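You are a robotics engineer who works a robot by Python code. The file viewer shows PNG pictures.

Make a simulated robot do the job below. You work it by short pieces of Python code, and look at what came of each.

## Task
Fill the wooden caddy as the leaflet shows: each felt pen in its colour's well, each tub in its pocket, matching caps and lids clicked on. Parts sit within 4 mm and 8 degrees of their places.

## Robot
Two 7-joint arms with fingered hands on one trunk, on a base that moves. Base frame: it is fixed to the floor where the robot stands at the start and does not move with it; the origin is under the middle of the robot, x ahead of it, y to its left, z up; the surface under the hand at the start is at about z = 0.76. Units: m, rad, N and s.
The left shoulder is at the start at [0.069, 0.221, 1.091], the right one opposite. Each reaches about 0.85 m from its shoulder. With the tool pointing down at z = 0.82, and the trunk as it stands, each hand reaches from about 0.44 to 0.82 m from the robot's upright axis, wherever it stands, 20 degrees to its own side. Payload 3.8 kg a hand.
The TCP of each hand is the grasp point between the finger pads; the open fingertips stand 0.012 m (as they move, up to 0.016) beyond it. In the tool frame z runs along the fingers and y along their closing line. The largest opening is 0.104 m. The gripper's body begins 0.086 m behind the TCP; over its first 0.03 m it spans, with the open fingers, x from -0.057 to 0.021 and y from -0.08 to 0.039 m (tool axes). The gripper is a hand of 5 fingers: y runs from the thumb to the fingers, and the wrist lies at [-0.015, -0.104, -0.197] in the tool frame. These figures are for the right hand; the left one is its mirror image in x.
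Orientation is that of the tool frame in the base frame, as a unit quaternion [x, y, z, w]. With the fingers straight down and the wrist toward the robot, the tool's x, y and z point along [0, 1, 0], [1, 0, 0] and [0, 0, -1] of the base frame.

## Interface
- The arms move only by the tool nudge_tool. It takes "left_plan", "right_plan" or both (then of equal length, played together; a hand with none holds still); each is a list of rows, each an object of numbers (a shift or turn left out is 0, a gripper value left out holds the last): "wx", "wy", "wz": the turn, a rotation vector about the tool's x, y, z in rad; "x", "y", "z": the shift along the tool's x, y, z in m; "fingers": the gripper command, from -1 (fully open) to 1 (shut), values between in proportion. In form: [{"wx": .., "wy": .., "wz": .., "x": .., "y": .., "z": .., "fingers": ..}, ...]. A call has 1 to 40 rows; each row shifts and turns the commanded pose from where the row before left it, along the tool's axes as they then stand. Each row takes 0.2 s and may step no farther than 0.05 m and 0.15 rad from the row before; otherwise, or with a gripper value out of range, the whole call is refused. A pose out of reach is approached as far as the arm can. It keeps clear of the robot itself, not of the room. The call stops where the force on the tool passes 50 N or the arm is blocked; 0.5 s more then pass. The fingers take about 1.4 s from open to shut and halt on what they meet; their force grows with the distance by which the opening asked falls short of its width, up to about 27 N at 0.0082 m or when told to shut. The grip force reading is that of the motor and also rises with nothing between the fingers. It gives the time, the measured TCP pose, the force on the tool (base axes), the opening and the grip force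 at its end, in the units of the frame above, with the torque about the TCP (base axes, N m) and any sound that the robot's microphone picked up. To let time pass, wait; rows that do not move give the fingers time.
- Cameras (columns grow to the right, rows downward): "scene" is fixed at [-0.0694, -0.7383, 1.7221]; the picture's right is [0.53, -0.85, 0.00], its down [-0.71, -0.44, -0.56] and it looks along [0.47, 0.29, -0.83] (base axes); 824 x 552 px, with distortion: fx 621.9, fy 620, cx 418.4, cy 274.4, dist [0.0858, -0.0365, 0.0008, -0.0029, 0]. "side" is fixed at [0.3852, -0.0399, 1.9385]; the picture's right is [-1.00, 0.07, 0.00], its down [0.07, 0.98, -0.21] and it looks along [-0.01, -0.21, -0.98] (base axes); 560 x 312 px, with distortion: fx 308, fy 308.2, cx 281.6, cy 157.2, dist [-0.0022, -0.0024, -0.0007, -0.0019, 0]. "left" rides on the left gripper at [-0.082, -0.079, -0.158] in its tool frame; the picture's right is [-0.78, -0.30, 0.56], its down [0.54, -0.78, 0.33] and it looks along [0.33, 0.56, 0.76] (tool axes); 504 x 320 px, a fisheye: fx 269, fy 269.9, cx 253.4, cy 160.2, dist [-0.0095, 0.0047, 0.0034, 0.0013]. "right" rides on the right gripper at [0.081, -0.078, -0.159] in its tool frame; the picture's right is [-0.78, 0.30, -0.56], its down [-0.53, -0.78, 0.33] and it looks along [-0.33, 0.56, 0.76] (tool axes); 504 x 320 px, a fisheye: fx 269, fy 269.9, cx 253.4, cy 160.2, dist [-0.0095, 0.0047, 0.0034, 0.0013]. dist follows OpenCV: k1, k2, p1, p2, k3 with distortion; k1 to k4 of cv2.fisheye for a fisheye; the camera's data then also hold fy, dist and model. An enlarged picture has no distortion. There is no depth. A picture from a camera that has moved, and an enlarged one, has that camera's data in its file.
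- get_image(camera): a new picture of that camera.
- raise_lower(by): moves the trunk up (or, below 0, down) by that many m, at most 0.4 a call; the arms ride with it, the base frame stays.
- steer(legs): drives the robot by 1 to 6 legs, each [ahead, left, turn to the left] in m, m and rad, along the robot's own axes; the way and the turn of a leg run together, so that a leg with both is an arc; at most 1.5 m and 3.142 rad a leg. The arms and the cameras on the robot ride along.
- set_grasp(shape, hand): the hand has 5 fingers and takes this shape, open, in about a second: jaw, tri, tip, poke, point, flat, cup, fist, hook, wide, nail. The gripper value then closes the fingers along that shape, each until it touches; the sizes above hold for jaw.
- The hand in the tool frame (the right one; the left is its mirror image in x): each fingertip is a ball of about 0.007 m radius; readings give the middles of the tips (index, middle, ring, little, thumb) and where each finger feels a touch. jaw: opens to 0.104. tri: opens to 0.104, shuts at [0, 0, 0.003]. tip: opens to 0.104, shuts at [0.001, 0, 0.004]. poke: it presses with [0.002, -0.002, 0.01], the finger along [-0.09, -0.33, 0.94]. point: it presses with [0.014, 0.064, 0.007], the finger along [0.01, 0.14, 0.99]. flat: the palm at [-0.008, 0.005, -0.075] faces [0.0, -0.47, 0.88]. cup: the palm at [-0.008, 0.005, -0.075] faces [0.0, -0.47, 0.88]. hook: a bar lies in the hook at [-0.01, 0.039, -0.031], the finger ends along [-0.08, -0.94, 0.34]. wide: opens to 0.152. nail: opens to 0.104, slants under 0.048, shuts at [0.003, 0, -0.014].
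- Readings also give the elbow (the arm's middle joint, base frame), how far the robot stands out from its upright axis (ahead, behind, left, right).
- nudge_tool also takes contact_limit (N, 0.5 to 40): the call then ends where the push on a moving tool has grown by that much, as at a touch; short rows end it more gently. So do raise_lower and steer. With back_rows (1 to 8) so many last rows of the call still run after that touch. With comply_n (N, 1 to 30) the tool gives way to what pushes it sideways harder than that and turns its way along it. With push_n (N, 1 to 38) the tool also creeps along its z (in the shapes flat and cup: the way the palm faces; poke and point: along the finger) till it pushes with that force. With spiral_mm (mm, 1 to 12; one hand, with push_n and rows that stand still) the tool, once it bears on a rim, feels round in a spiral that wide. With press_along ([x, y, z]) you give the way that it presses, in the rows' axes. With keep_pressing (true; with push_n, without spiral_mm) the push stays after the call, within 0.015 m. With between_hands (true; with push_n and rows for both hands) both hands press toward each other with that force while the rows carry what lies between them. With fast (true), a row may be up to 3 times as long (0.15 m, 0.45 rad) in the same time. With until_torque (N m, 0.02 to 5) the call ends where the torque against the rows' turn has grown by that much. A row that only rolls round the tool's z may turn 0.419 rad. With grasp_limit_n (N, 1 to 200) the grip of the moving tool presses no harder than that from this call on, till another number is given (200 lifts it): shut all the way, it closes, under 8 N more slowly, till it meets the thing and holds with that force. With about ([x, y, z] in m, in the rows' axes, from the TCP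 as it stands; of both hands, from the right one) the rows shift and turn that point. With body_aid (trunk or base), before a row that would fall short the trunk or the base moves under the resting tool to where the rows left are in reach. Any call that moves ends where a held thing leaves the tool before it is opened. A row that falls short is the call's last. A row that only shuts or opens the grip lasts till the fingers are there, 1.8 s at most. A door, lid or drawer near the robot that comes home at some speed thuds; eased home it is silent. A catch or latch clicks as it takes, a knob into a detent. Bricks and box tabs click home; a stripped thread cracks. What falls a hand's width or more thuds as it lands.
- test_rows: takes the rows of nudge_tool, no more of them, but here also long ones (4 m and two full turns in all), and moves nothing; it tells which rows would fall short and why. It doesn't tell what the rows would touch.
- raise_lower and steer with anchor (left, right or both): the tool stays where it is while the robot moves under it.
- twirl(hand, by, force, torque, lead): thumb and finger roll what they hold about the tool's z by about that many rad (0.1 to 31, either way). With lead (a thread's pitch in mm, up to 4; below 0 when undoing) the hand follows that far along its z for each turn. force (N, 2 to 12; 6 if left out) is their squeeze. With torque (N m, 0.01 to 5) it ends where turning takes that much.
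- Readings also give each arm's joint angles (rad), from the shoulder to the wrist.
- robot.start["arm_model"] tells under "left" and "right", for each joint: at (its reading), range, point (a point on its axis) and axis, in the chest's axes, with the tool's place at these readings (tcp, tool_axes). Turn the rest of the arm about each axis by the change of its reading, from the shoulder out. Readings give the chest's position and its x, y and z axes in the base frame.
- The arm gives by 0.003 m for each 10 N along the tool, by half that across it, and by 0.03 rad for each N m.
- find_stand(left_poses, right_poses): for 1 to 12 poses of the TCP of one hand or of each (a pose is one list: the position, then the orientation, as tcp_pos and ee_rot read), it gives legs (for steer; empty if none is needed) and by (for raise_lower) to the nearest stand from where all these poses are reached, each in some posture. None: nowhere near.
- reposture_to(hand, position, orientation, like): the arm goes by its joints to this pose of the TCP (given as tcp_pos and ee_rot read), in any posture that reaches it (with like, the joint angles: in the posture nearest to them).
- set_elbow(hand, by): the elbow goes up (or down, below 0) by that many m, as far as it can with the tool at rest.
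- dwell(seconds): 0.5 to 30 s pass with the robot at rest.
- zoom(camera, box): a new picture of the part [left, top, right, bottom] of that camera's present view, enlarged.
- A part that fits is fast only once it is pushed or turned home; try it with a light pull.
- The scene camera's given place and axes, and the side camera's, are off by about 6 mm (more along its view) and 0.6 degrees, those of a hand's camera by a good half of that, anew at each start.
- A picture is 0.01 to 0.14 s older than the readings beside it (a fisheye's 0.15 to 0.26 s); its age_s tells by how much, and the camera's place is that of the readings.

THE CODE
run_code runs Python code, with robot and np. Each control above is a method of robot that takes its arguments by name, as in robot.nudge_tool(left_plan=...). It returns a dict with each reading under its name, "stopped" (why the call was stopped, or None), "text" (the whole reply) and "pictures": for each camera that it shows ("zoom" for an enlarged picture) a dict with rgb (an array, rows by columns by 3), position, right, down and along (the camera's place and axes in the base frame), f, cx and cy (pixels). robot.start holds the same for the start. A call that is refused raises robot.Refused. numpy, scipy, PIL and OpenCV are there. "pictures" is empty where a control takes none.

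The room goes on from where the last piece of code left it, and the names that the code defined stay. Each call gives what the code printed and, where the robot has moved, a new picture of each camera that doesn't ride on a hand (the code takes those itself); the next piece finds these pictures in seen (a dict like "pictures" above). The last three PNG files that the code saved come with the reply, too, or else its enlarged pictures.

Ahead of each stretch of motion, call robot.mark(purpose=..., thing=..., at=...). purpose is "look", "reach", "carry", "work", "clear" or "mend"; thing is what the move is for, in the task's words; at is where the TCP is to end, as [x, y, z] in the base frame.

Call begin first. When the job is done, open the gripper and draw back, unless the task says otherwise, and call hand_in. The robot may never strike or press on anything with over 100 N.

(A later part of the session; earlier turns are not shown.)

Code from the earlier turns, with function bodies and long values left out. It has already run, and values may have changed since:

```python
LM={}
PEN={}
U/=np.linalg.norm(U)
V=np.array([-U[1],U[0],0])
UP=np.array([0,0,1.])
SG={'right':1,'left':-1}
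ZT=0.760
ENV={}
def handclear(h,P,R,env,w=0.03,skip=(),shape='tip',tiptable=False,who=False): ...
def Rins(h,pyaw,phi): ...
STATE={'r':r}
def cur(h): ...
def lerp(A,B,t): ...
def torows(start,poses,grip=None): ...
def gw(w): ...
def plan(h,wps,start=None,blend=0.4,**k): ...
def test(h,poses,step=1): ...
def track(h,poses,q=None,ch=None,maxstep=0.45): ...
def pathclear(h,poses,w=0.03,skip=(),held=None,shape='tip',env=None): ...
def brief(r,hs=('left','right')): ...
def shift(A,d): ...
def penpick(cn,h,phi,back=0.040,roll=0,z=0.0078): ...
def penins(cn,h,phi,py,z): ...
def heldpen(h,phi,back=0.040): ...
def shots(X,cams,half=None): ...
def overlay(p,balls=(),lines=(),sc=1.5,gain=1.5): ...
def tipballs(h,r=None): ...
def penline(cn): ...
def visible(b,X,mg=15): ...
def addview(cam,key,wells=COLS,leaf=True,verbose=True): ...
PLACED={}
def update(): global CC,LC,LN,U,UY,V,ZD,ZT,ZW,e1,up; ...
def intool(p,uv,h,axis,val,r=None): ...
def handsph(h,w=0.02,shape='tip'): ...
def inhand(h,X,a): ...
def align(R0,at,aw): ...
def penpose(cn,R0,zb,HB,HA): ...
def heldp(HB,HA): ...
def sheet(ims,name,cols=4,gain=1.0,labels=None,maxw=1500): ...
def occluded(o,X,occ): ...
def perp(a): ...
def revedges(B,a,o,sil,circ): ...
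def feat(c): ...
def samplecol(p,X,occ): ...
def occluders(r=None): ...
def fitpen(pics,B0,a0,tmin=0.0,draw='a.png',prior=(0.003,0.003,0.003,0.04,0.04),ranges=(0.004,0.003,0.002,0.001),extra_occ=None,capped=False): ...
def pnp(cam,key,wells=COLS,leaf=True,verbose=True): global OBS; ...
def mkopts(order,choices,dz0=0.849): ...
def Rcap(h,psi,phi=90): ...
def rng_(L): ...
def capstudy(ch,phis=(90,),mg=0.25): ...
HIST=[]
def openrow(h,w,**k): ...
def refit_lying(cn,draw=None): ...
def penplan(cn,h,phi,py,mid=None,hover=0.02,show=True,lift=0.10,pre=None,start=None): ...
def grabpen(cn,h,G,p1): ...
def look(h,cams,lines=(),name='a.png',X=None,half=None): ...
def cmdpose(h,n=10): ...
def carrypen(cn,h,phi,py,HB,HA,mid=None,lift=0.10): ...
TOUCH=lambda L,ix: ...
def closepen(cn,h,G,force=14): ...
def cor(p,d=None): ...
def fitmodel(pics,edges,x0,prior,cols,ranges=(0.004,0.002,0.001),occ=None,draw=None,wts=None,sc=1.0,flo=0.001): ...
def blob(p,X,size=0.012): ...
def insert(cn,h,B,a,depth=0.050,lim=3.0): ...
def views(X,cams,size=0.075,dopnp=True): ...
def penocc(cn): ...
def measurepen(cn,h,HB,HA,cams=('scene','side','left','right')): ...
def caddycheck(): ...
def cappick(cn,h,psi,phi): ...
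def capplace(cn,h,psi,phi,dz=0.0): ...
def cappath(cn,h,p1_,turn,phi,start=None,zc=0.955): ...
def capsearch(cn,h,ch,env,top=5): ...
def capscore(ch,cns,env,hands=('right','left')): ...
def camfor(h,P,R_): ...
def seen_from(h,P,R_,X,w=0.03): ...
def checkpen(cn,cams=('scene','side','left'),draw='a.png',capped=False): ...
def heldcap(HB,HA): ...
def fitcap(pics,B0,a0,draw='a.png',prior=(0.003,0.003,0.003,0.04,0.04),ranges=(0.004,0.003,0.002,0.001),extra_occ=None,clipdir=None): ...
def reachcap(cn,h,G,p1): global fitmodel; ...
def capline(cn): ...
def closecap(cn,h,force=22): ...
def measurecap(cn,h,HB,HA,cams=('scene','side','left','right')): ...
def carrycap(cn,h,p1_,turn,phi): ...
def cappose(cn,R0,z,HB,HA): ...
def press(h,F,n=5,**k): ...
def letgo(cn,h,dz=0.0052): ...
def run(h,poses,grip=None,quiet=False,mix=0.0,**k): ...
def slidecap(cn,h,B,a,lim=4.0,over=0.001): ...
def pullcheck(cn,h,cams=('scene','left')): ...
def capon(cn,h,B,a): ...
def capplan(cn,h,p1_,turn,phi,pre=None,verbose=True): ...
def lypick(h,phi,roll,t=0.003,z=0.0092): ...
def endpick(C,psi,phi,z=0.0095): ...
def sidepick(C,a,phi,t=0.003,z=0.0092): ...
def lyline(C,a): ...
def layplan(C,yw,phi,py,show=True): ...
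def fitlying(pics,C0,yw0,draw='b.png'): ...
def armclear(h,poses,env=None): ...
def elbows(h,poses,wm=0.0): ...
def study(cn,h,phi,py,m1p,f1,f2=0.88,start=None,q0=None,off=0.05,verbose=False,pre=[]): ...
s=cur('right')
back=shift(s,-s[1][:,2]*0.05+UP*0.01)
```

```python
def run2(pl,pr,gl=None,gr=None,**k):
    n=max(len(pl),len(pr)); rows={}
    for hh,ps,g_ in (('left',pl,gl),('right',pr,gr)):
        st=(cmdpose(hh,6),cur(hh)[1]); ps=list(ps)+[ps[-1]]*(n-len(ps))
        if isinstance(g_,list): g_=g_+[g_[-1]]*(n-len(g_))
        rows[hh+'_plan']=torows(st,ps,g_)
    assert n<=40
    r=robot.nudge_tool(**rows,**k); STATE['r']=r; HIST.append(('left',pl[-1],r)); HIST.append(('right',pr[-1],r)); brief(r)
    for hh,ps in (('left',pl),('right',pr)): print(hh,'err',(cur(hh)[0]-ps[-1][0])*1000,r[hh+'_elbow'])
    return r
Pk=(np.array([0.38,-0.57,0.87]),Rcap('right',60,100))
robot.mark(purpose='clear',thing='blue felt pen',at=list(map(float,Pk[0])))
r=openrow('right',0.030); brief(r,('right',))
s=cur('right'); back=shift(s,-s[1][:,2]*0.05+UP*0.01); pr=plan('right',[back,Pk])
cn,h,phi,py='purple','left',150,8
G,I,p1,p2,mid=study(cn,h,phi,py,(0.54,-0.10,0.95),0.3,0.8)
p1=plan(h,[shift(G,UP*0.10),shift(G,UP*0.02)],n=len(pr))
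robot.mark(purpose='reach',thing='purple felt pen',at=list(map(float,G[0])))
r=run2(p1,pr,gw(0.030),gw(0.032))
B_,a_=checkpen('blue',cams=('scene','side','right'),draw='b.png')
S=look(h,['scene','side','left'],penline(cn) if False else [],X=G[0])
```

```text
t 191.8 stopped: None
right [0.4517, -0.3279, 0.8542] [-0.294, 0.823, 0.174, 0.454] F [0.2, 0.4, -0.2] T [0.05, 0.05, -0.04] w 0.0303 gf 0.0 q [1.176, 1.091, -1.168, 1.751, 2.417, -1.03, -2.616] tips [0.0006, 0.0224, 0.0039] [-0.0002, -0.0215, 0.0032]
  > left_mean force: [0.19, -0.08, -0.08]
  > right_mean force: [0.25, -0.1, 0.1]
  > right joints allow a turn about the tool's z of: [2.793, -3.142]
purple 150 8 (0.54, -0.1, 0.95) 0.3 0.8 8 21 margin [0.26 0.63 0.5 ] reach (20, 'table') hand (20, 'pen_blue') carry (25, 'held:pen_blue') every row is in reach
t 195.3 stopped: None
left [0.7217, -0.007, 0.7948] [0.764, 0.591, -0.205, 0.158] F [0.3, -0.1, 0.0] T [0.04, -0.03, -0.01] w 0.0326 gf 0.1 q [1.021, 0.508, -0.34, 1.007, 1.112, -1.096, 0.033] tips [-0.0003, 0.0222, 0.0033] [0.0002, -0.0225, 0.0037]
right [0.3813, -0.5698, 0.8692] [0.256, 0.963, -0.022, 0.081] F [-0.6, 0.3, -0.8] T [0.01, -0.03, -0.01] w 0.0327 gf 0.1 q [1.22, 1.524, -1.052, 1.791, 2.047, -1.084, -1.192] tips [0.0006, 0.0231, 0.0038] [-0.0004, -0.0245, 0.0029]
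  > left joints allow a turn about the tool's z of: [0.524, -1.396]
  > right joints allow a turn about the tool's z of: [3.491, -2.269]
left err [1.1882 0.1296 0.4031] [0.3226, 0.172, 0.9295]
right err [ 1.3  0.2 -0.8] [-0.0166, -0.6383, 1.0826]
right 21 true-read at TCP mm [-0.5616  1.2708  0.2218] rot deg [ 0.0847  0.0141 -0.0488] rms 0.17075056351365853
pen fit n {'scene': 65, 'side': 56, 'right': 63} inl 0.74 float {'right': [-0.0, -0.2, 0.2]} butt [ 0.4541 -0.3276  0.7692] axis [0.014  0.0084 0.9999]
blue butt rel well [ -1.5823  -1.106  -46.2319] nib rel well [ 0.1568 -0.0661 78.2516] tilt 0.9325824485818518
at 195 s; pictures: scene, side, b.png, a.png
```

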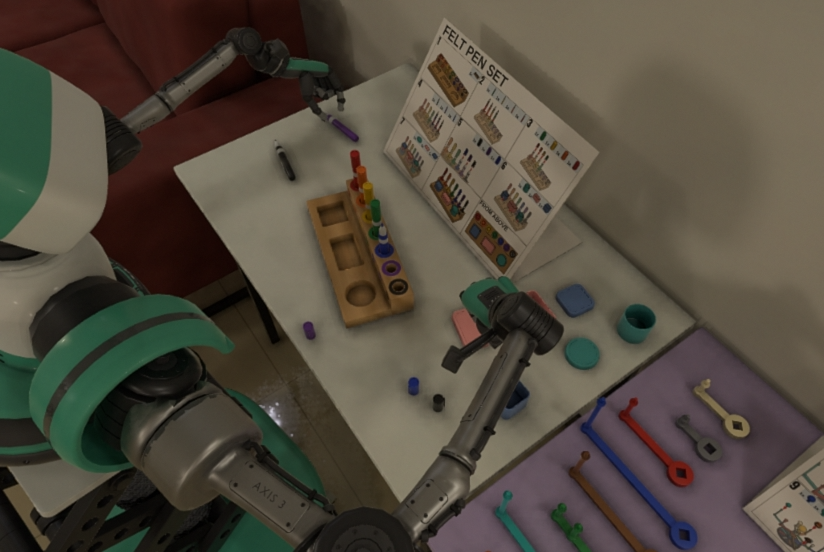

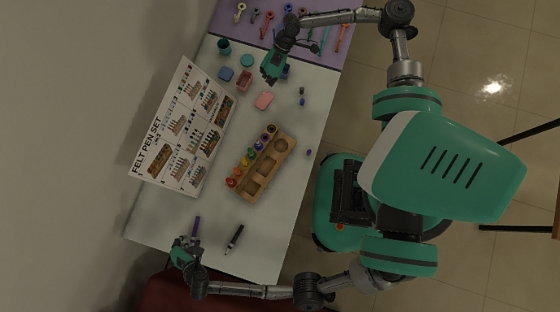

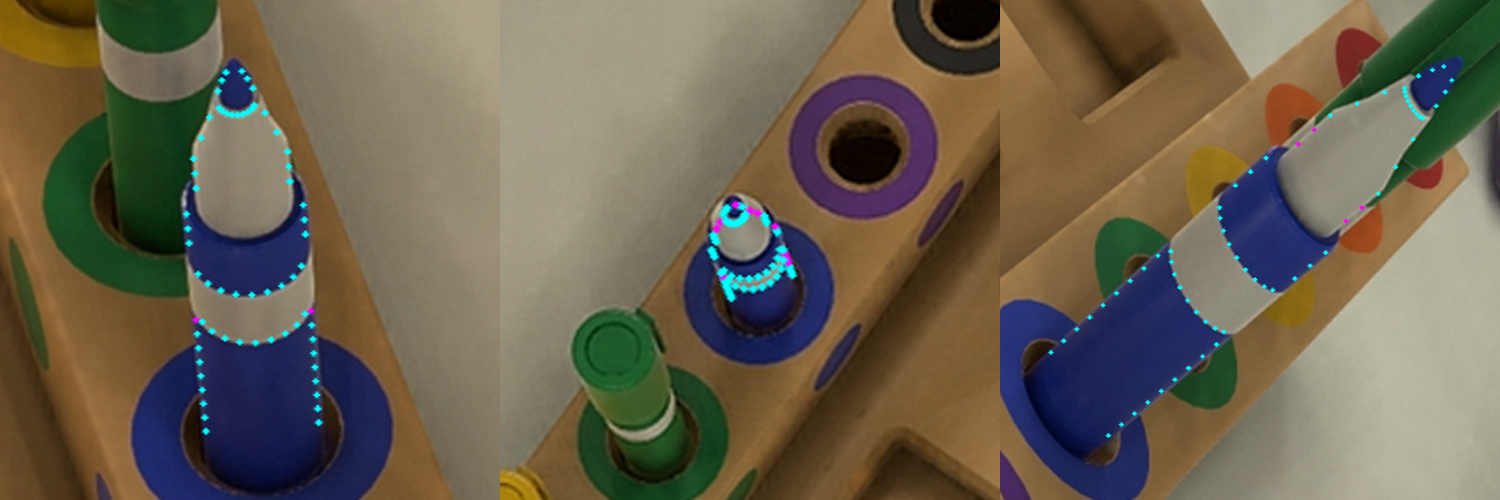

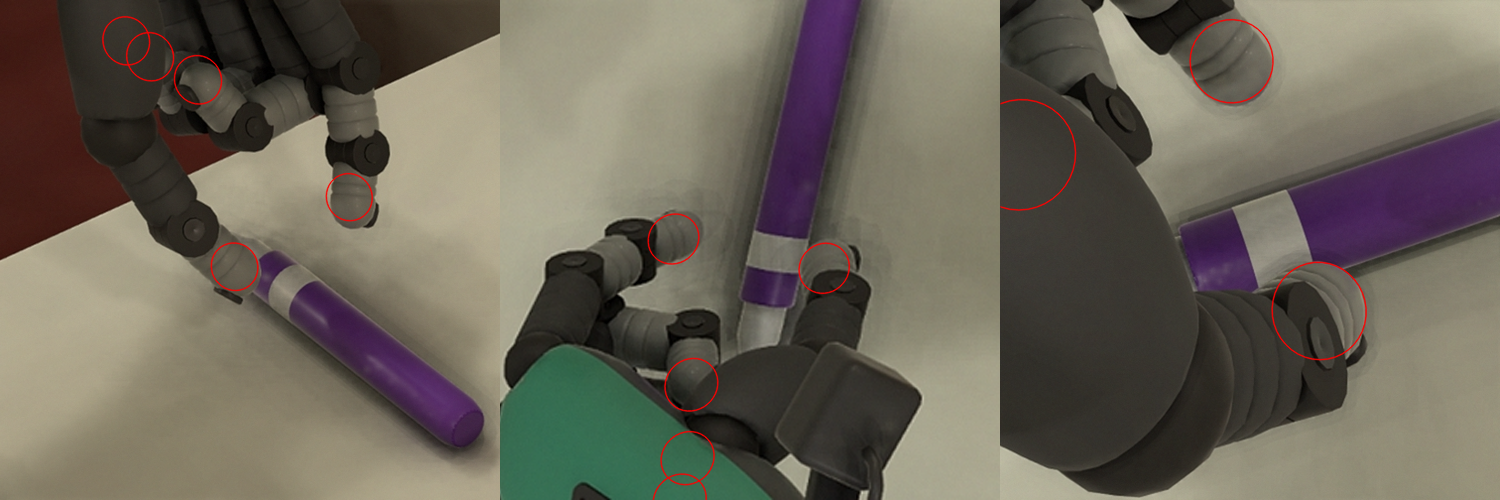

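```python
r=grabpen(cn,h,G,None)
P,R_=cur(h); t=np.array(r[h+'_fingertips']); print('heights',((P+t[[0,4]]@R_.T)[:,2]-ZT)*1000,(cmdpose(h)-P)*1000)
S=look(h,['scene','side','left'],[],X=G[0])
```

```text
t 197.0 stopped: stopped in row 2 (left hand): the force on the tool changed by as much as was asked; the commanded pose now lies on the row's line, as far along as the tool got
left [0.7216, -0.0077, 0.7732] [0.761, 0.594, -0.205, 0.158] F [0.6, -0.7, -0.2] T [0.01, 0.0, 0.0] w 0.0329 gf 0.0 q [1.002, 0.49, -0.339, 0.972, 1.112, -1.058, 0.003] tips [-0.0003, 0.0222, 0.0033] [0.0002, -0.0225, 0.0037]
  > left joints allow a turn about the tool's z of: [0.524, -1.396]
  > stopped in row 2 (left hand): the force on the tool changed by as much as was asked; the commanded pose now lies on the row's line, as far along as the tool got
C-M before [-1.276   0.0243 -0.6119] err mm [ 1.0882 -0.5704  3.8031] deg [0.0276 0.1743 0.2597]
side error mm -1.1980552387376655 pinch z 0.7704532058789965
heights [9.9757 9.5163] [-1.0651  0.5435 -0.0061]
at 197 s; pictures: scene, side, a.png
```

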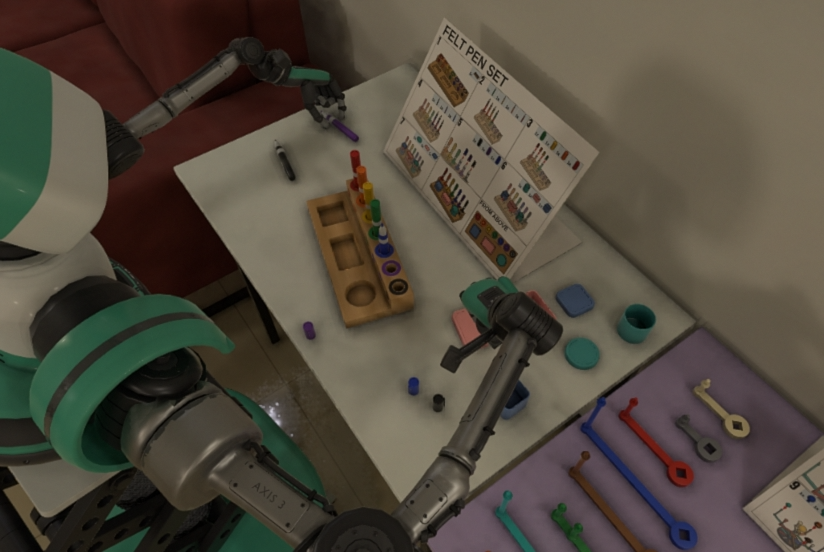

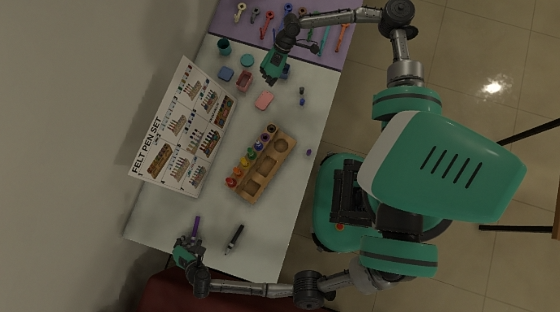

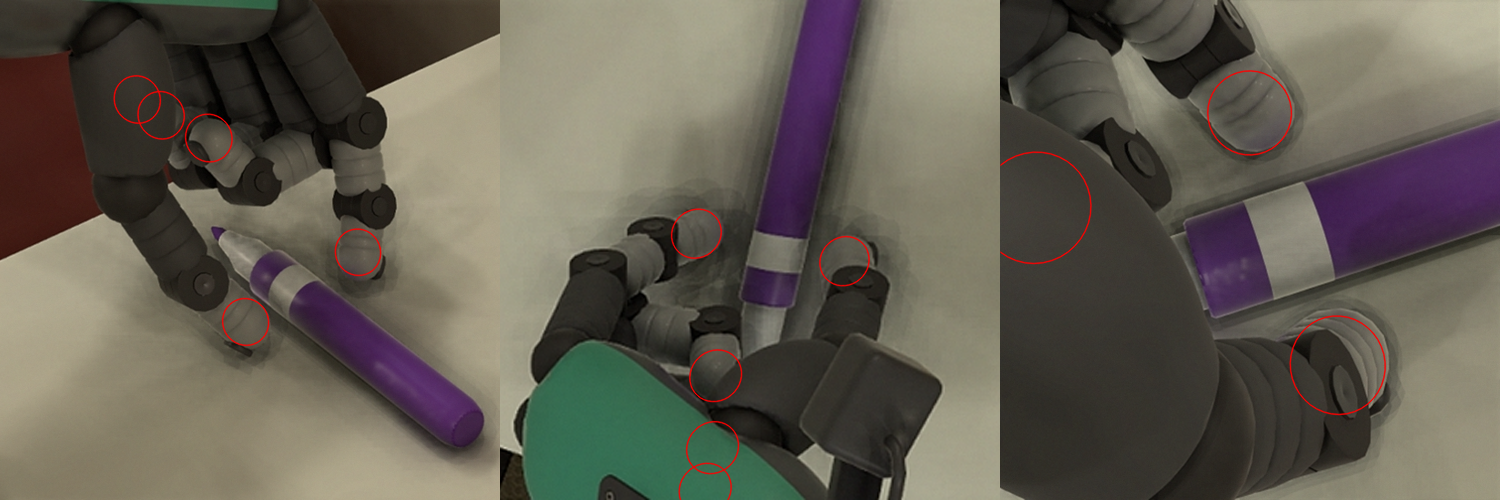

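```python
def closepen2(cn,h,G,sink,force=12):
    P,R_=cur(h); C=cmdpose(h,6); ey=float((G[0]-C)@R_[:,1]); d=R_.T@(UP*(P[2]-C[2]-sink))+np.array([0,np.clip(ey,-0.002,0.002),0])
    r=robot.nudge_tool(**{h+'_plan':[dict(x=d[0],y=d[1],z=d[2],fingers=gw(0.021)),dict(fingers=1.0),dict(z=0.0)]},grasp_limit_n=force); STATE['r']=r; brief(r,(h,))
    P,R_=cur(h); t=np.array(r[h+'_fingertips']); print('sep',t[0][1]-t[4][1],'heights',((P+t[[0,4]]@R_.T)[:,2]-ZT)*1000)
    HB,HA=inhand(h,PEN[cn]['nib']-PEN[cn]['a']*0.1207+UP*0.0005,PEN[cn]['a']); HB[1]=(t[0][1]+t[4][1])/2; return HB,HA
HB,HA=closepen2(cn,h,G,0.0013)
S=look(h,['scene','left'],[],X=G[0])
```

```text
t 199.1 stopped: None
left [0.7205, -0.0072, 0.773] [0.761, 0.595, -0.205, 0.158] F [0.3, 0.0, 1.8] T [0.03, 0.03, 0.02] w 0.0148 gf 5.7 q [1.002, 0.49, -0.339, 0.969, 1.112, -1.056, 0.002] tips [-0.0016, 0.0121, 0.003] [-0.0011, -0.0143, 0.003]
  > left_mean force: [-0.59, -0.05, 1.9]
  > left_touch: [[0.0002, 0.0075, 0.004], -, -, -, [0.0009, -0.0111, 0.0067]]
  > right_mean force: [0.16, 0.12, 0.0]
  > left joints allow a turn about the tool's z of: [0.524, -1.396]
sep 0.0264 heights [10.7109 10.5526]
at 199 s; pictures: scene, side, a.png
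```

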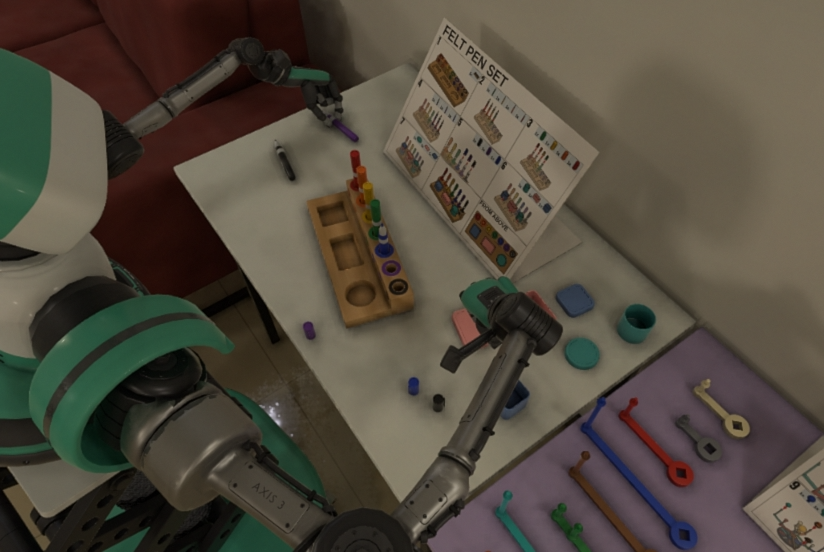

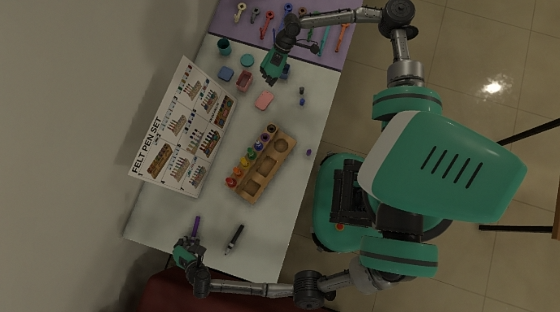

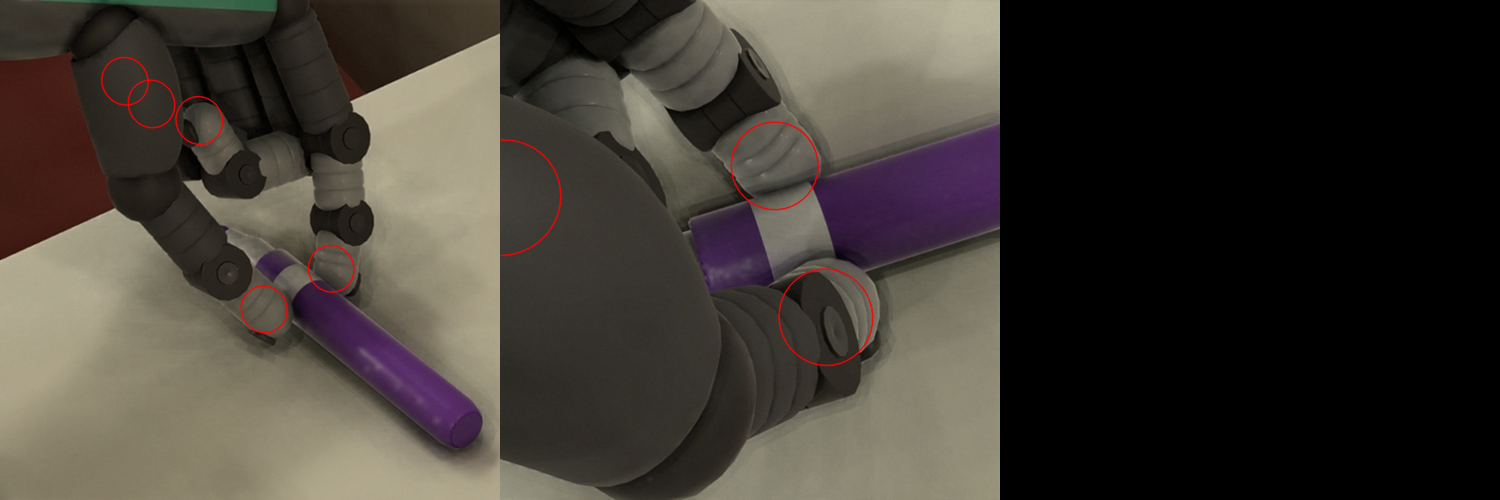

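```python
r=robot.dwell(seconds=0.5); STATE['r']=r; brief(r,(h,))
P,R_=cur(h); t=np.array(r[h+'_fingertips']); print('sep',t[0][1]-t[4][1],'heights',((P+t[[0,4]]@R_.T)[:,2]-ZT)*1000)
S=look(h,['scene','left'],[],X=G[0],half={'scene':22,'left':30})
```

```text
t 199.6 stopped: None
left [0.7206, -0.0073, 0.7728] [0.761, 0.595, -0.205, 0.158] F [0.8, -1.0, 1.0] T [-0.01, 0.0, -0.01] w 0.016 gf 5.2 q [1.002, 0.49, -0.339, 0.967, 1.112, -1.056, 0.002] tips [-0.0016, 0.0121, 0.003] [-0.0011, -0.0143, 0.003]
  > left_mean force: [-0.07, -0.23, 1.2]
  > left_touch: [[-0.001, 0.0076, 0.0049], -, -, -, [0.0008, -0.0102, 0.0061]]
  > right_mean force: [0.44, 0.21, 0.54]
sep 0.0264 heights [10.5109 10.3526]
at 200 s; pictures: scene, side, a.png
```

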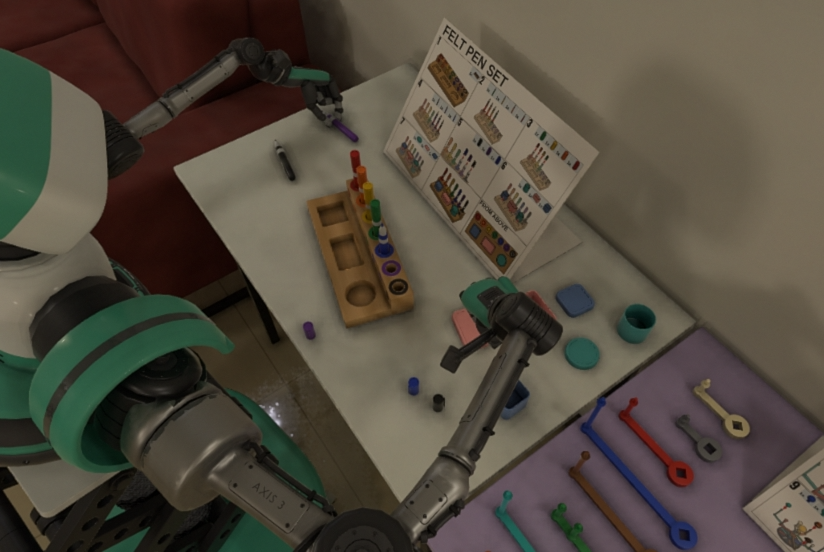

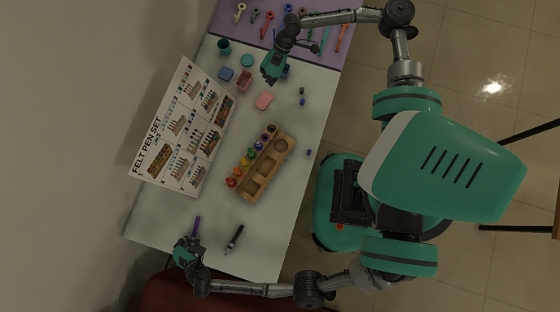

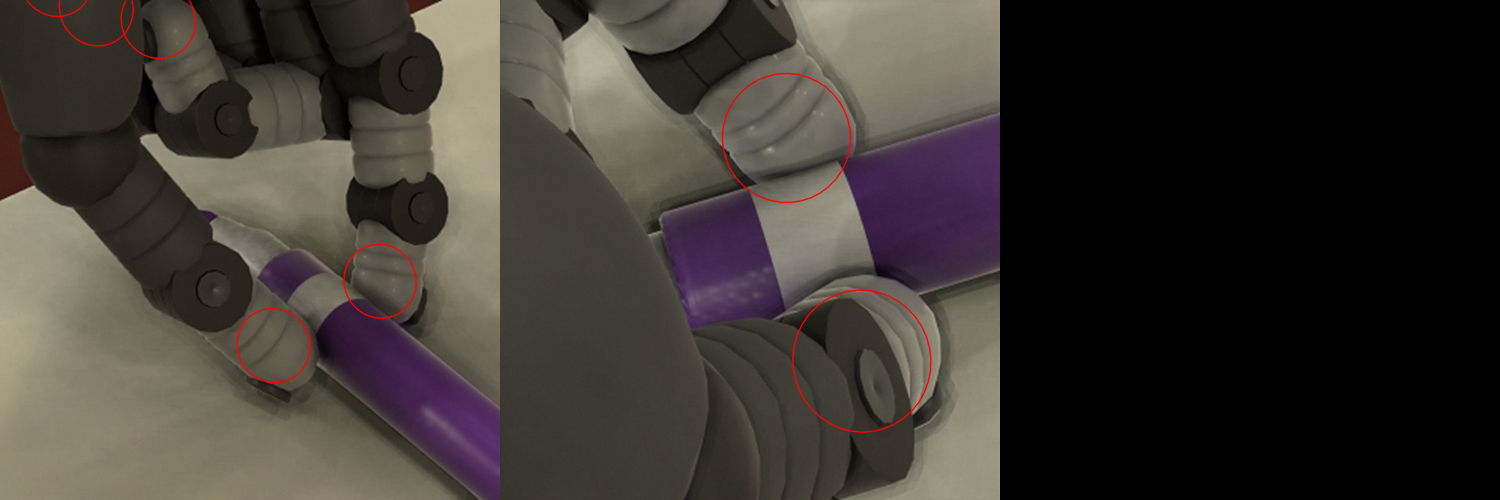

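```python
robot.mark(purpose='carry',thing='purple felt pen',at=list(map(float,I[0]-UP*0.053)))
r=run(h,plan(h,[shift(cur(h),UP*0.02)]))
P,R_=cur(h); t=np.array(r[h+'_fingertips']); print('sep',t[0][1]-t[4][1])
B,a,S=measurepen(cn,h,HB,HA,cams=('scene','side','left'))
HBm,HAm=inhand(h,B,a); print(HB,HA,HBm,HAm)
X=HBm+HAm*((t[[0,4]].mean(0)-HBm)@HAm); print('axis point rel. tips mm',(X-t[[0,4]].mean(0))*1000)
```

```text
t 200.5 stopped: None
left [0.7202, -0.0063, 0.7921] [0.761, 0.595, -0.205, 0.158] F [0.5, -0.4, 0.1] T [-0.01, 0.0, 0.0] w 0.016 gf 5.7 q [1.012, 0.508, -0.337, 1.018, 1.101, -1.093, 0.045] tips [-0.0016, 0.0121, 0.003] [-0.0011, -0.0143, 0.003]
  > left_touch: [[-0.0002, 0.0069, 0.0032], -, -, -, [-0.0001, -0.0096, 0.0032]]
  > left joints allow a turn about the tool's z of: [0.524, -1.396]
C-M before [ 0.1789  0.2005 -1.0687] err mm [-0.4  1.  -0.7] deg [0. 0. 0.]
sep 0.0264
left 3 true-read at TCP mm [ 0.0233  0.3405 -2.0114] rot deg [0.0583 0.0025 0.0071] rms 0.12383006154519875
pen fit n {'scene': 77, 'side': 82, 'left': 74} inl 0.98 float {'left': [-0.5, 0.1, -0.3]} butt [ 0.6978 -0.0859  0.7842] axis [0.275  0.9604 0.0453]
butt-well [268.4246 273.2229 -31.2628] tilt 87.40604535838918 vs predicted [-1.3688  0.0282 -3.358 ]
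[-0.0691 -0.0011  0.0451] [ 0.866   0.0061 -0.5   ] [-0.0677 -0.0024  0.0482] [ 0.842   0.0341 -0.5385]
axis point rel. tips mm [1.2276 1.4126 2.0091]
at 200 s; pictures: scene, side, a.png
```

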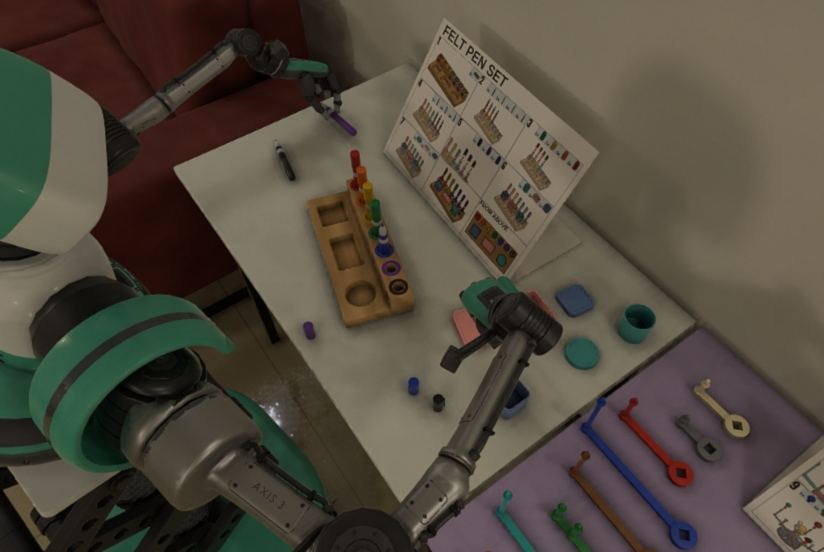

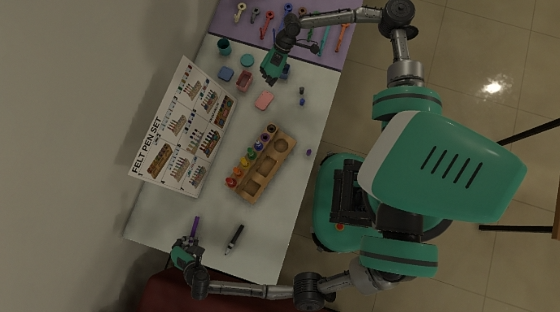

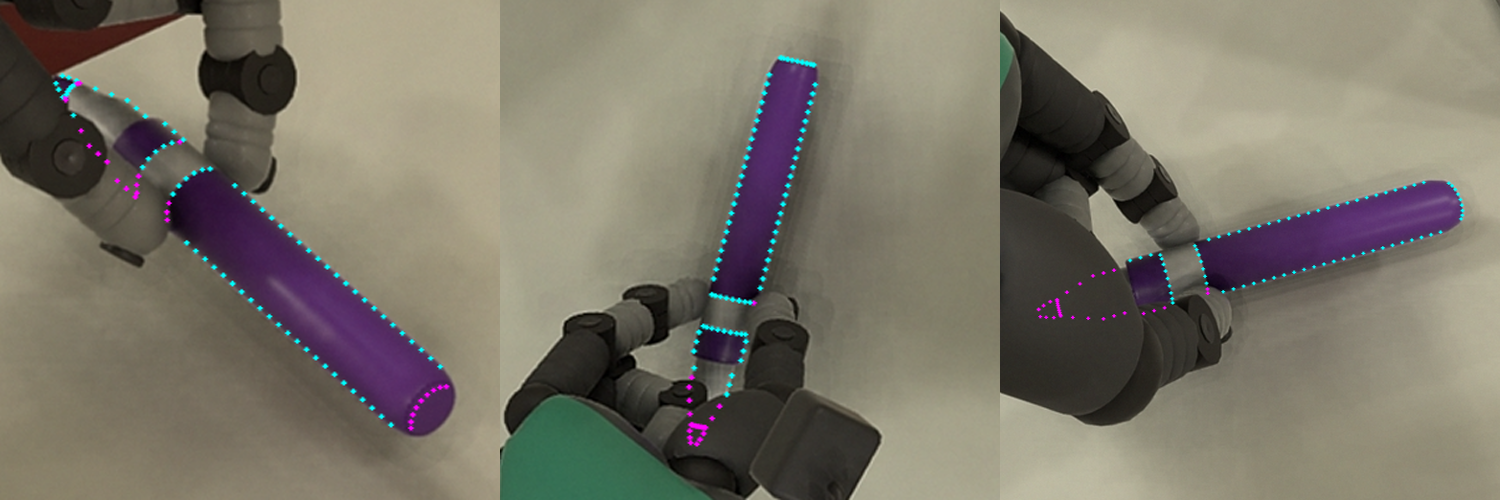

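```python
HB,HA=HBm,HAm
r=carrypen(cn,h,phi,py,HB,HA,mid=mid,lift=0.08); print(r['left_elbow'])
B,a,S=measurepen(cn,h,HB,HA)
```

```text
every row is in reach (25, 'held:pen_blue')
t 204.9 stopped: None
left [0.4236, -0.3589, 0.9058] [0.874, 0.066, 0.481, -0.018] F [-0.1, -0.8, -0.1] T [0.0, 0.0, 0.02] w 0.0102 gf 6.0 q [1.332, 0.113, -1.457, 1.948, 0.054, -1.473, 0.117] tips [-0.0011, 0.0127, 0.0035] [-0.0011, -0.0143, 0.003]
  > left_touch: [[0.0001, 0.0068, 0.0042], -, -, -, [0.0008, -0.0077, 0.004]]
  > left joints allow a turn about the tool's z of: [2.094, -1.745]
C-M before [ 0.023  -0.7668  0.756 ] err mm [-1.6062  0.4359 -0.6468] deg [ 0.1356 -0.1119 -0.4108]
[0.3541, 0.0344, 0.9656]
left 9 true-read at TCP mm [-0.7152  0.2832 -0.0901] rot deg [-0.0896  0.0595  0.2351] rms 0.1221621055440813
pen fit n {'scene': 15, 'side': 69, 'left': 70} inl 0.81 float {'left': [0.2, 0.1, 0.3]} butt [ 0.4289 -0.3611  0.822 ] axis [0.0033 0.0202 0.9998]
butt-well [-0.4289 -1.9212  6.5531] tilt 1.171277610431675 vs predicted [ 1.0134 -2.523  -0.8032]
at 205 s; pictures: scene, side, a.png
```

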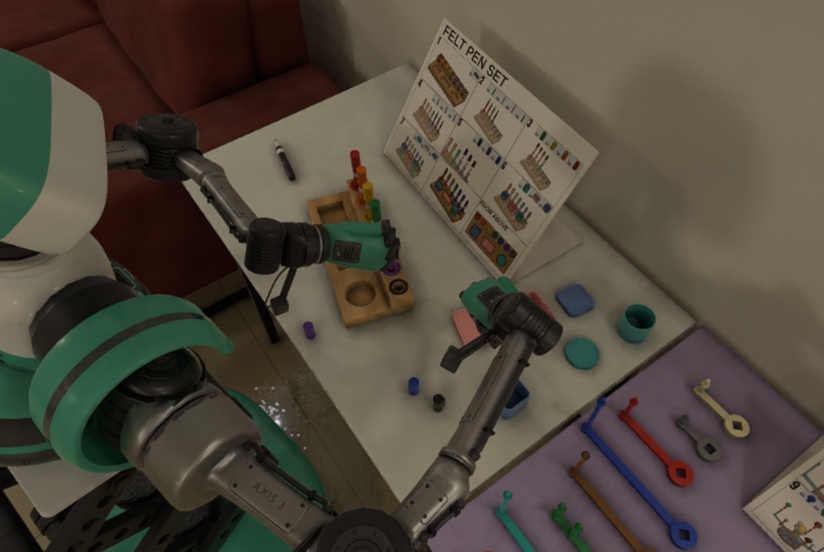

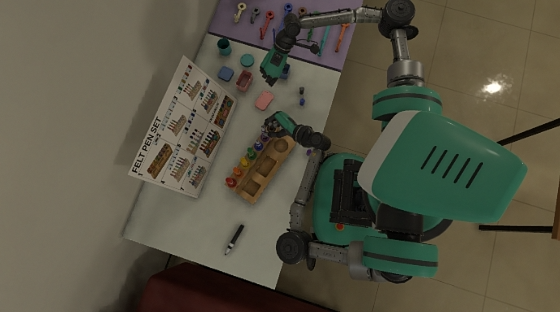

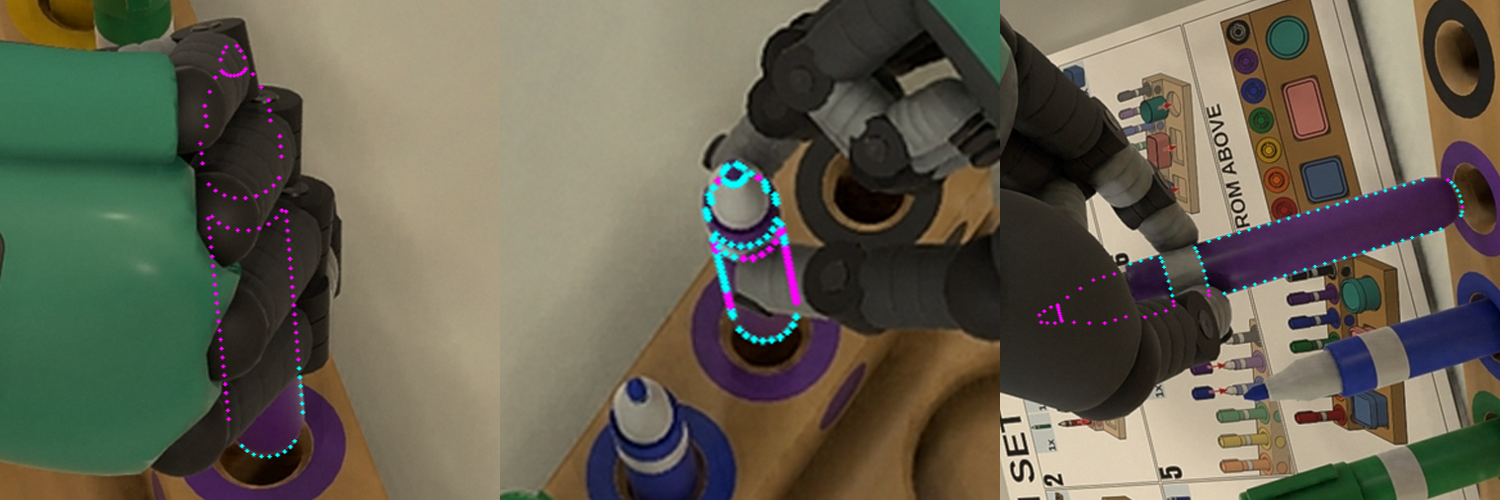

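```python
HB,HA=inhand(h,B,a); Eb=penpose(cn,cur(h)[1],-0.048,HB,HA); print(handclear(h,*Eb,{k:v for k,v in ENV.items() if k=='cap_purple'},0.016,who=True))
d=insert(cn,h,B,a)
S=look(h,['side','left','right'],[],X=LM['well_purple']+UP*0.03)
```

```text
(np.float64(0.05669212371532872), 'cap_purple')
t 207.9 stopped: stopped in row 7 (left hand): the force on the tool changed by as much as was asked; the commanded pose now lies on the row's line, as far along as the tool got
left [0.4236, -0.3605, 0.8529] [0.873, 0.064, 0.482, -0.026] F [0.0, 0.8, 0.0] T [0.01, 0.03, 0.03] w 0.0125 gf 7.5 q [1.276, 0.117, -1.553, 1.885, -0.038, -1.415, 0.18] tips [-0.0008, 0.0107, 0.0041] [-0.0011, -0.0143, 0.003]
  > left_touch: [[-0.0004, 0.0075, 0.0057], -, -, -, [-0.0002, -0.0091, 0.0045]]
  > left joints allow a turn about the tool's z of: [1.92, -1.571]
  > stopped in row 7 (left hand): the force on the tool changed by as much as was asked; the commanded pose now lies on the row's line, as far along as the tool got
C-M before [0.8874 0.0566 0.2088] err mm [-0.1482 -1.8312  3.6504] deg [-0.2344  0.0987  0.2469]
butt now rel. well [ -0.2898  -2.1501 -46.3624]
at 208 s; pictures: scene, side, a.png
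```

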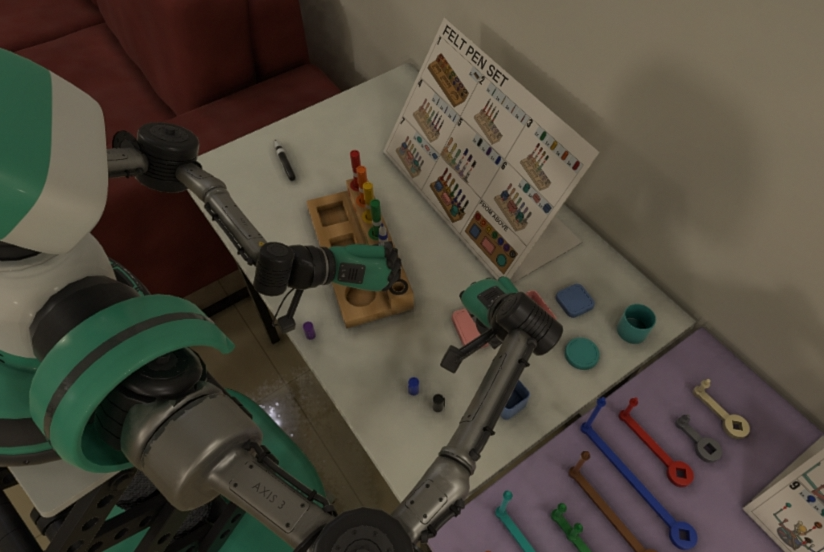

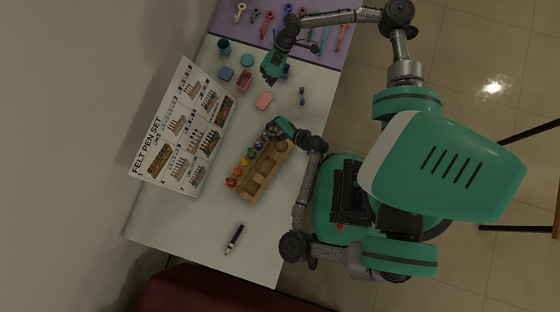

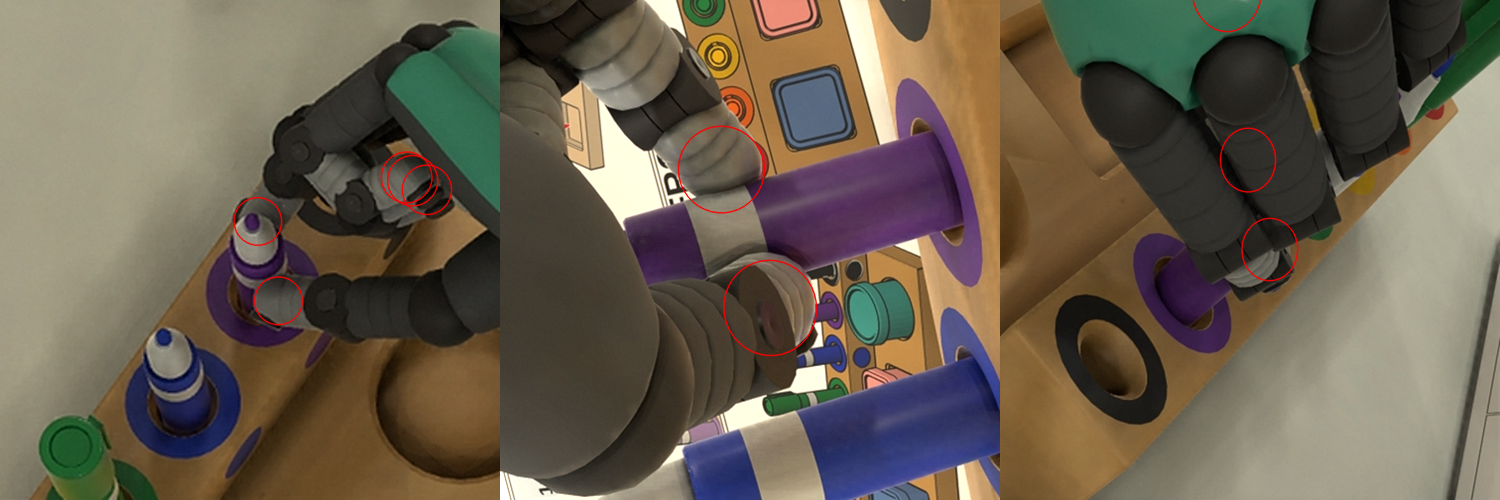

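```python
PLACED['purple']=False; update()
s=cur('left'); pre=[shift(s,-s[1][:,2]*0.05+UP*0.015),(np.array([0.45,-0.17,0.92]),lerp(s,penpick('black','left',158),0.45)[1])]
for phi in (150,158,165):
    for py in (-10,0,10):
        o=study('black','left',phi,py,(0.50,-0.12,0.94),0.3,0.8,pre=pre)
        print('    cap clearance at the bottom',handclear('left',*shift(o[1],-UP*0.055),{k:v for k,v in ENV.items() if k.startswith('cap')},0.016,who=True), pathclear('left',o[2],0.03,skip=('pen_black',))[:6])
```

```text
black 150 -10 (0.5, -0.12, 0.94) 0.3 0.8 18 20 margin [0.18 0.63 0.57] reach (7, 'pen_purple') hand (16, 'pen_purple') carry (25, 'held:pen_purple') every row is in reach
    cap clearance at the bottom (np.float64(0.05382484555943589), 'cap_purple') [(7, 'pen_purple'), (21, 'pen_purple'), (15, 'pen_purple'), (28, 'pen_purple'), (38, 'pen_blue'), (44, 'pen_green')]
black 150 0 (0.5, -0.12, 0.94) 0.3 0.8 18 20 margin [0.18 0.58 0.46] reach (7, 'pen_purple') hand (18, 'pen_purple') carry (25, 'held:pen_purple') every row is in reach
    cap clearance at the bottom (np.float64(0.061440648717677716), 'cap_purple') [(7, 'pen_purple'), (21, 'pen_purple'), (15, 'pen_purple'), (28, 'pen_purple'), (38, 'pen_blue'), (44, 'pen_green')]
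black 150 10 (0.5, -0.12, 0.94) 0.3 0.8 18 19 margin [0.18 0.58 0.35] reach (7, 'pen_purple') hand (21, 'pen_purple') carry (25, 'held:pen_purple') every row is in reach
    cap clearance at the bottom (np.float64(0.07834405237384759), 'cap_purple') [(7, 'pen_purple'), (21, 'pen_purple'), (15, 'pen_purple'), (28, 'pen_purple'), (38, 'pen_blue'), (44, 'pen_green')]
black 158 -10 (0.5, -0.12, 0.94) 0.3 0.8 17 20 margin [0.18 0.64 0.58] reach (7, 'pen_purple') hand (16, 'pen_purple') carry (25, 'held:pen_purple') every row is in reach
    cap clearance at the bottom (np.float64(0.03226230704920733), 'cap_purple') [(7, 'pen_purple'), (22, 'pen_purple'), (14, 'pen_purple'), (28, 'pen_purple'), (39, 'pen_blue'), (45, 'pen_green')]
black 158 0 (0.5, -0.12, 0.94) 0.3 0.8 17 20 margin [0.18 0.64 0.45] reach (7, 'pen_purple') hand (18, 'pen_purple') carry (25, 'held:pen_purple') every row is in reach
    cap clearance at the bottom (np.float64(0.04205441124129609), 'cap_purple') [(7, 'pen_purple'), (22, 'pen_purple'), (14, 'pen_purple'), (28, 'pen_purple'), (39, 'pen_blue'), (45, 'pen_green')]
black 158 10 (0.5, -0.12, 0.94) 0.3 0.8 17 19 margin [0.18 0.64 0.33] reach (7, 'pen_purple') hand (21, 'pen_purple') carry (25, 'held:pen_purple') every row is in reach
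    cap clearance at the bottom (np.float64(0.05185064839889819), 'table') [(7, 'pen_purple'), (22, 'pen_purple'), (14, 'pen_purple'), (28, 'pen_purple'), (39, 'pen_blue'), (45, 'pen_green')]
black 165 -10 (0.5, -0.12, 0.94) 0.3 0.8 17 20 margin [0.16 0.64 0.58] reach (7, 'pen_purple') hand (16, 'pen_purple') carry (25, 'held:pen_purple') every row is in reach
    cap clearance at the bottom (np.float64(0.015065850887507441), 'cap_purple') [(7, 'pen_purple'), (21, 'pen_purple'), (15, 'pen_purple'), (25, 'pen_purple'), (35, 'pen_blue'), (42, 'pen_green')]
black 165 0 (0.5, -0.12, 0.94) 0.3 0.8 17 20 margin [0.18 0.64 0.44] reach (7, 'pen_purple') hand (18, 'pen_purple') carry (25, 'held:pen_purple') every row is in reach
    cap clearance at the bottom (np.float64(0.026924961672235022), 'cap_purple') [(7, 'pen_purple'), (21, 'pen_purple'), (15, 'pen_purple'), (25, 'pen_purple'), (35, 'pen_blue'), (42, 'pen_green')]
black 165 10 (0.5, -0.12, 0.94) 0.3 0.8 17 19 margin [0.18 0.64 0.31] reach (7, 'pen_purple') hand (21, 'pen_purple') carry (25, 'held:pen_purple') every row is in reach
    cap clearance at the bottom (np.float64(0.028885320180744523), 'table') [(7, 'pen_purple'), (21, 'pen_purple'), (15, 'pen_purple'), (25, 'pen_purple'), (35, 'pen_blue'), (42, 'pen_green')]
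at 208 s; pictures: scene, side
```

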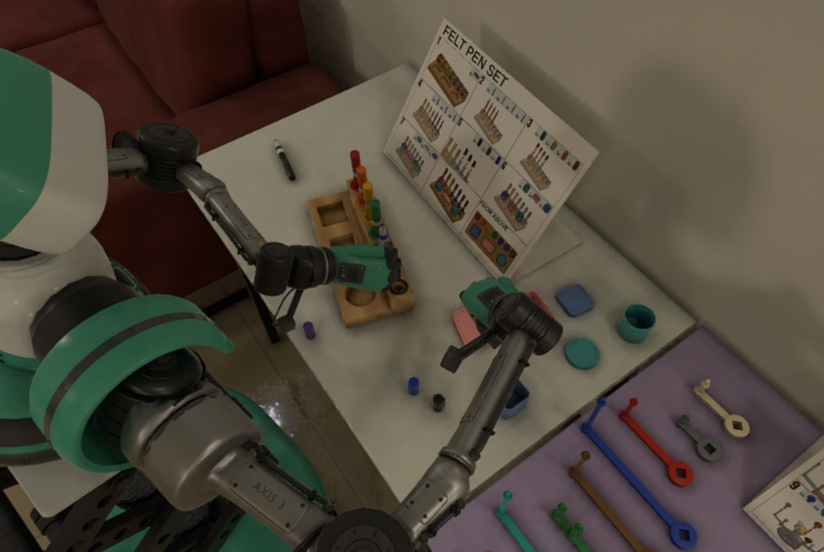

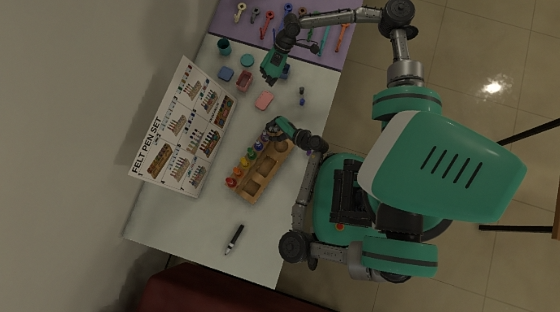

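```python
cn,h,phi,py='black','left',157,0
robot.mark(purpose='clear',thing='purple felt pen',at=list(map(float,pre[0][0])))
r=openrow(h,0.030); brief(r,(h,))
s=cur(h); pre=[shift(s,-s[1][:,2]*0.065+UP*0.015),(np.array([0.45,-0.17,0.925]),lerp(s,penpick(cn,h,phi),0.42)[1])]
G,I,p1,p2,mid=study(cn,h,phi,py,(0.50,-0.12,0.94),0.3,0.8,pre=pre); c=pathclear(h,p1,0.03,skip=('pen_black',)); print(c)
assert min(c[1:])[0]>15
r=grabpen(cn,h,G,p1)
P,R_=cur(h); t=np.array(r[h+'_fingertips']); print('heights',((P+t[[0,4]]@R_.T)[:,2]-ZT)*1000,(cmdpose(h)-P)*1000)
B_,a_=checkpen('purple',cams=('scene','side','right'),draw='b.png')
S=look(h,['scene','side','left'],[],X=G[0])
```

```text
t 209.6 stopped: None
left [0.4236, -0.3606, 0.853] [0.873, 0.064, 0.482, -0.026] F [0.0, 0.0, -0.2] T [-0.01, 0.0, 0.02] w 0.0298 gf 0.0 q [1.276, 0.117, -1.553, 1.885, -0.038, -1.415, 0.182] tips [0.0008, 0.0219, 0.0039] [-0.0008, -0.022, 0.003]
  > left_mean force: [0.02, 0.16, -0.04]
  > right_mean force: [-0.01, 0.13, -0.26]
  > left joints allow a turn about the tool's z of: [1.92, -1.571]
black 157 0 (0.5, -0.12, 0.94) 0.3 0.8 18 20 margin [0.17 0.64 0.46] reach (7, 'pen_purple') hand (18, 'pen_purple') carry (25, 'held:pen_purple') every row is in reach
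[(7, 'pen_purple'), (22, 'pen_purple'), (28, 'pen_purple'), (28, 'pen_purple'), (39, 'pen_blue'), (46, 'pen_green'), (55, 'pen_yellow'), (63, 'pen_orange'), (67, 'pen_orange'), (69, 'pen_red'), (80, 'pen_red'), (98, 'pen_red'), (123, 'pen_red'), (129, 'table'), (114, 'table'), (79, 'table'), (51, 'table'), (41, 'table')]
t 213.7 stopped: None
left [0.5808, 0.026, 0.7934] [0.867, 0.457, -0.175, 0.095] F [-0.2, -0.4, -0.1] T [-0.04, 0.02, -0.02] w 0.0298 gf 0.0 q [0.679, 0.955, -0.426, 1.613, 1.471, -1.086, -0.059] tips [0.0008, 0.0219, 0.0039] [-0.0008, -0.022, 0.003]
  > left joints allow a turn about the tool's z of: [1.571, -2.967]
C-M before [0.14   1.9771 0.1216] err mm [-0.621   0.1004 -1.1932] deg [-0.1276 -0.2444 -0.0944]
t 215.5 stopped: stopped in row 2 (left hand): the force on the tool changed by as much as was asked; the commanded pose now lies on the row's line, as far along as the tool got
left [0.5822, 0.0256, 0.7732] [0.867, 0.458, -0.174, 0.09] F [0.1, -0.4, 2.3] T [-0.02, 0.03, -0.01] w 0.0299 gf 0.0 q [0.67, 0.927, -0.443, 1.573, 1.454, -1.066, -0.093] tips [0.0008, 0.0219, 0.0039] [-0.0008, -0.022, 0.003]
  > left_touch: [-, -, -, -, [0.0047, -0.025, 0.0128]]
  > left joints allow a turn about the tool's z of: [1.396, -2.967]
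  > stopped in row 2 (left hand): the force on the tool changed by as much as was asked; the commanded pose now lies on the row's line, as far along as the tool got
C-M before [0.0051 0.0113 1.9195] err mm [ 0.779  -0.2996  3.6068] deg [ 0.4414 -0.0706 -0.0855]
side error mm -0.8168719405411504 pinch z 0.7703160262404871
heights [ 8.7703 10.3619] [-0.7624  0.5774 -0.0153]
right 20 true-read at TCP mm [-0.3399  0.4797 -0.0004] rot deg [0.0374 0.0394 0.0199] rms 0.1900413068370092
pen fit n {'scene': 67, 'side': 39, 'right': 67} inl 0.81 float {'right': [-0.2, -0.2, 0.0]} butt [ 0.4273 -0.362   0.7697] axis [0.0228 0.0223 0.9995]
purple butt rel well [ -2.1175  -2.8862 -45.7793] nib rel well [ 0.7267 -0.1148 78.6573] tilt 1.8278607123030512
at 215 s; pictures: scene, side, b.png, a.png
```

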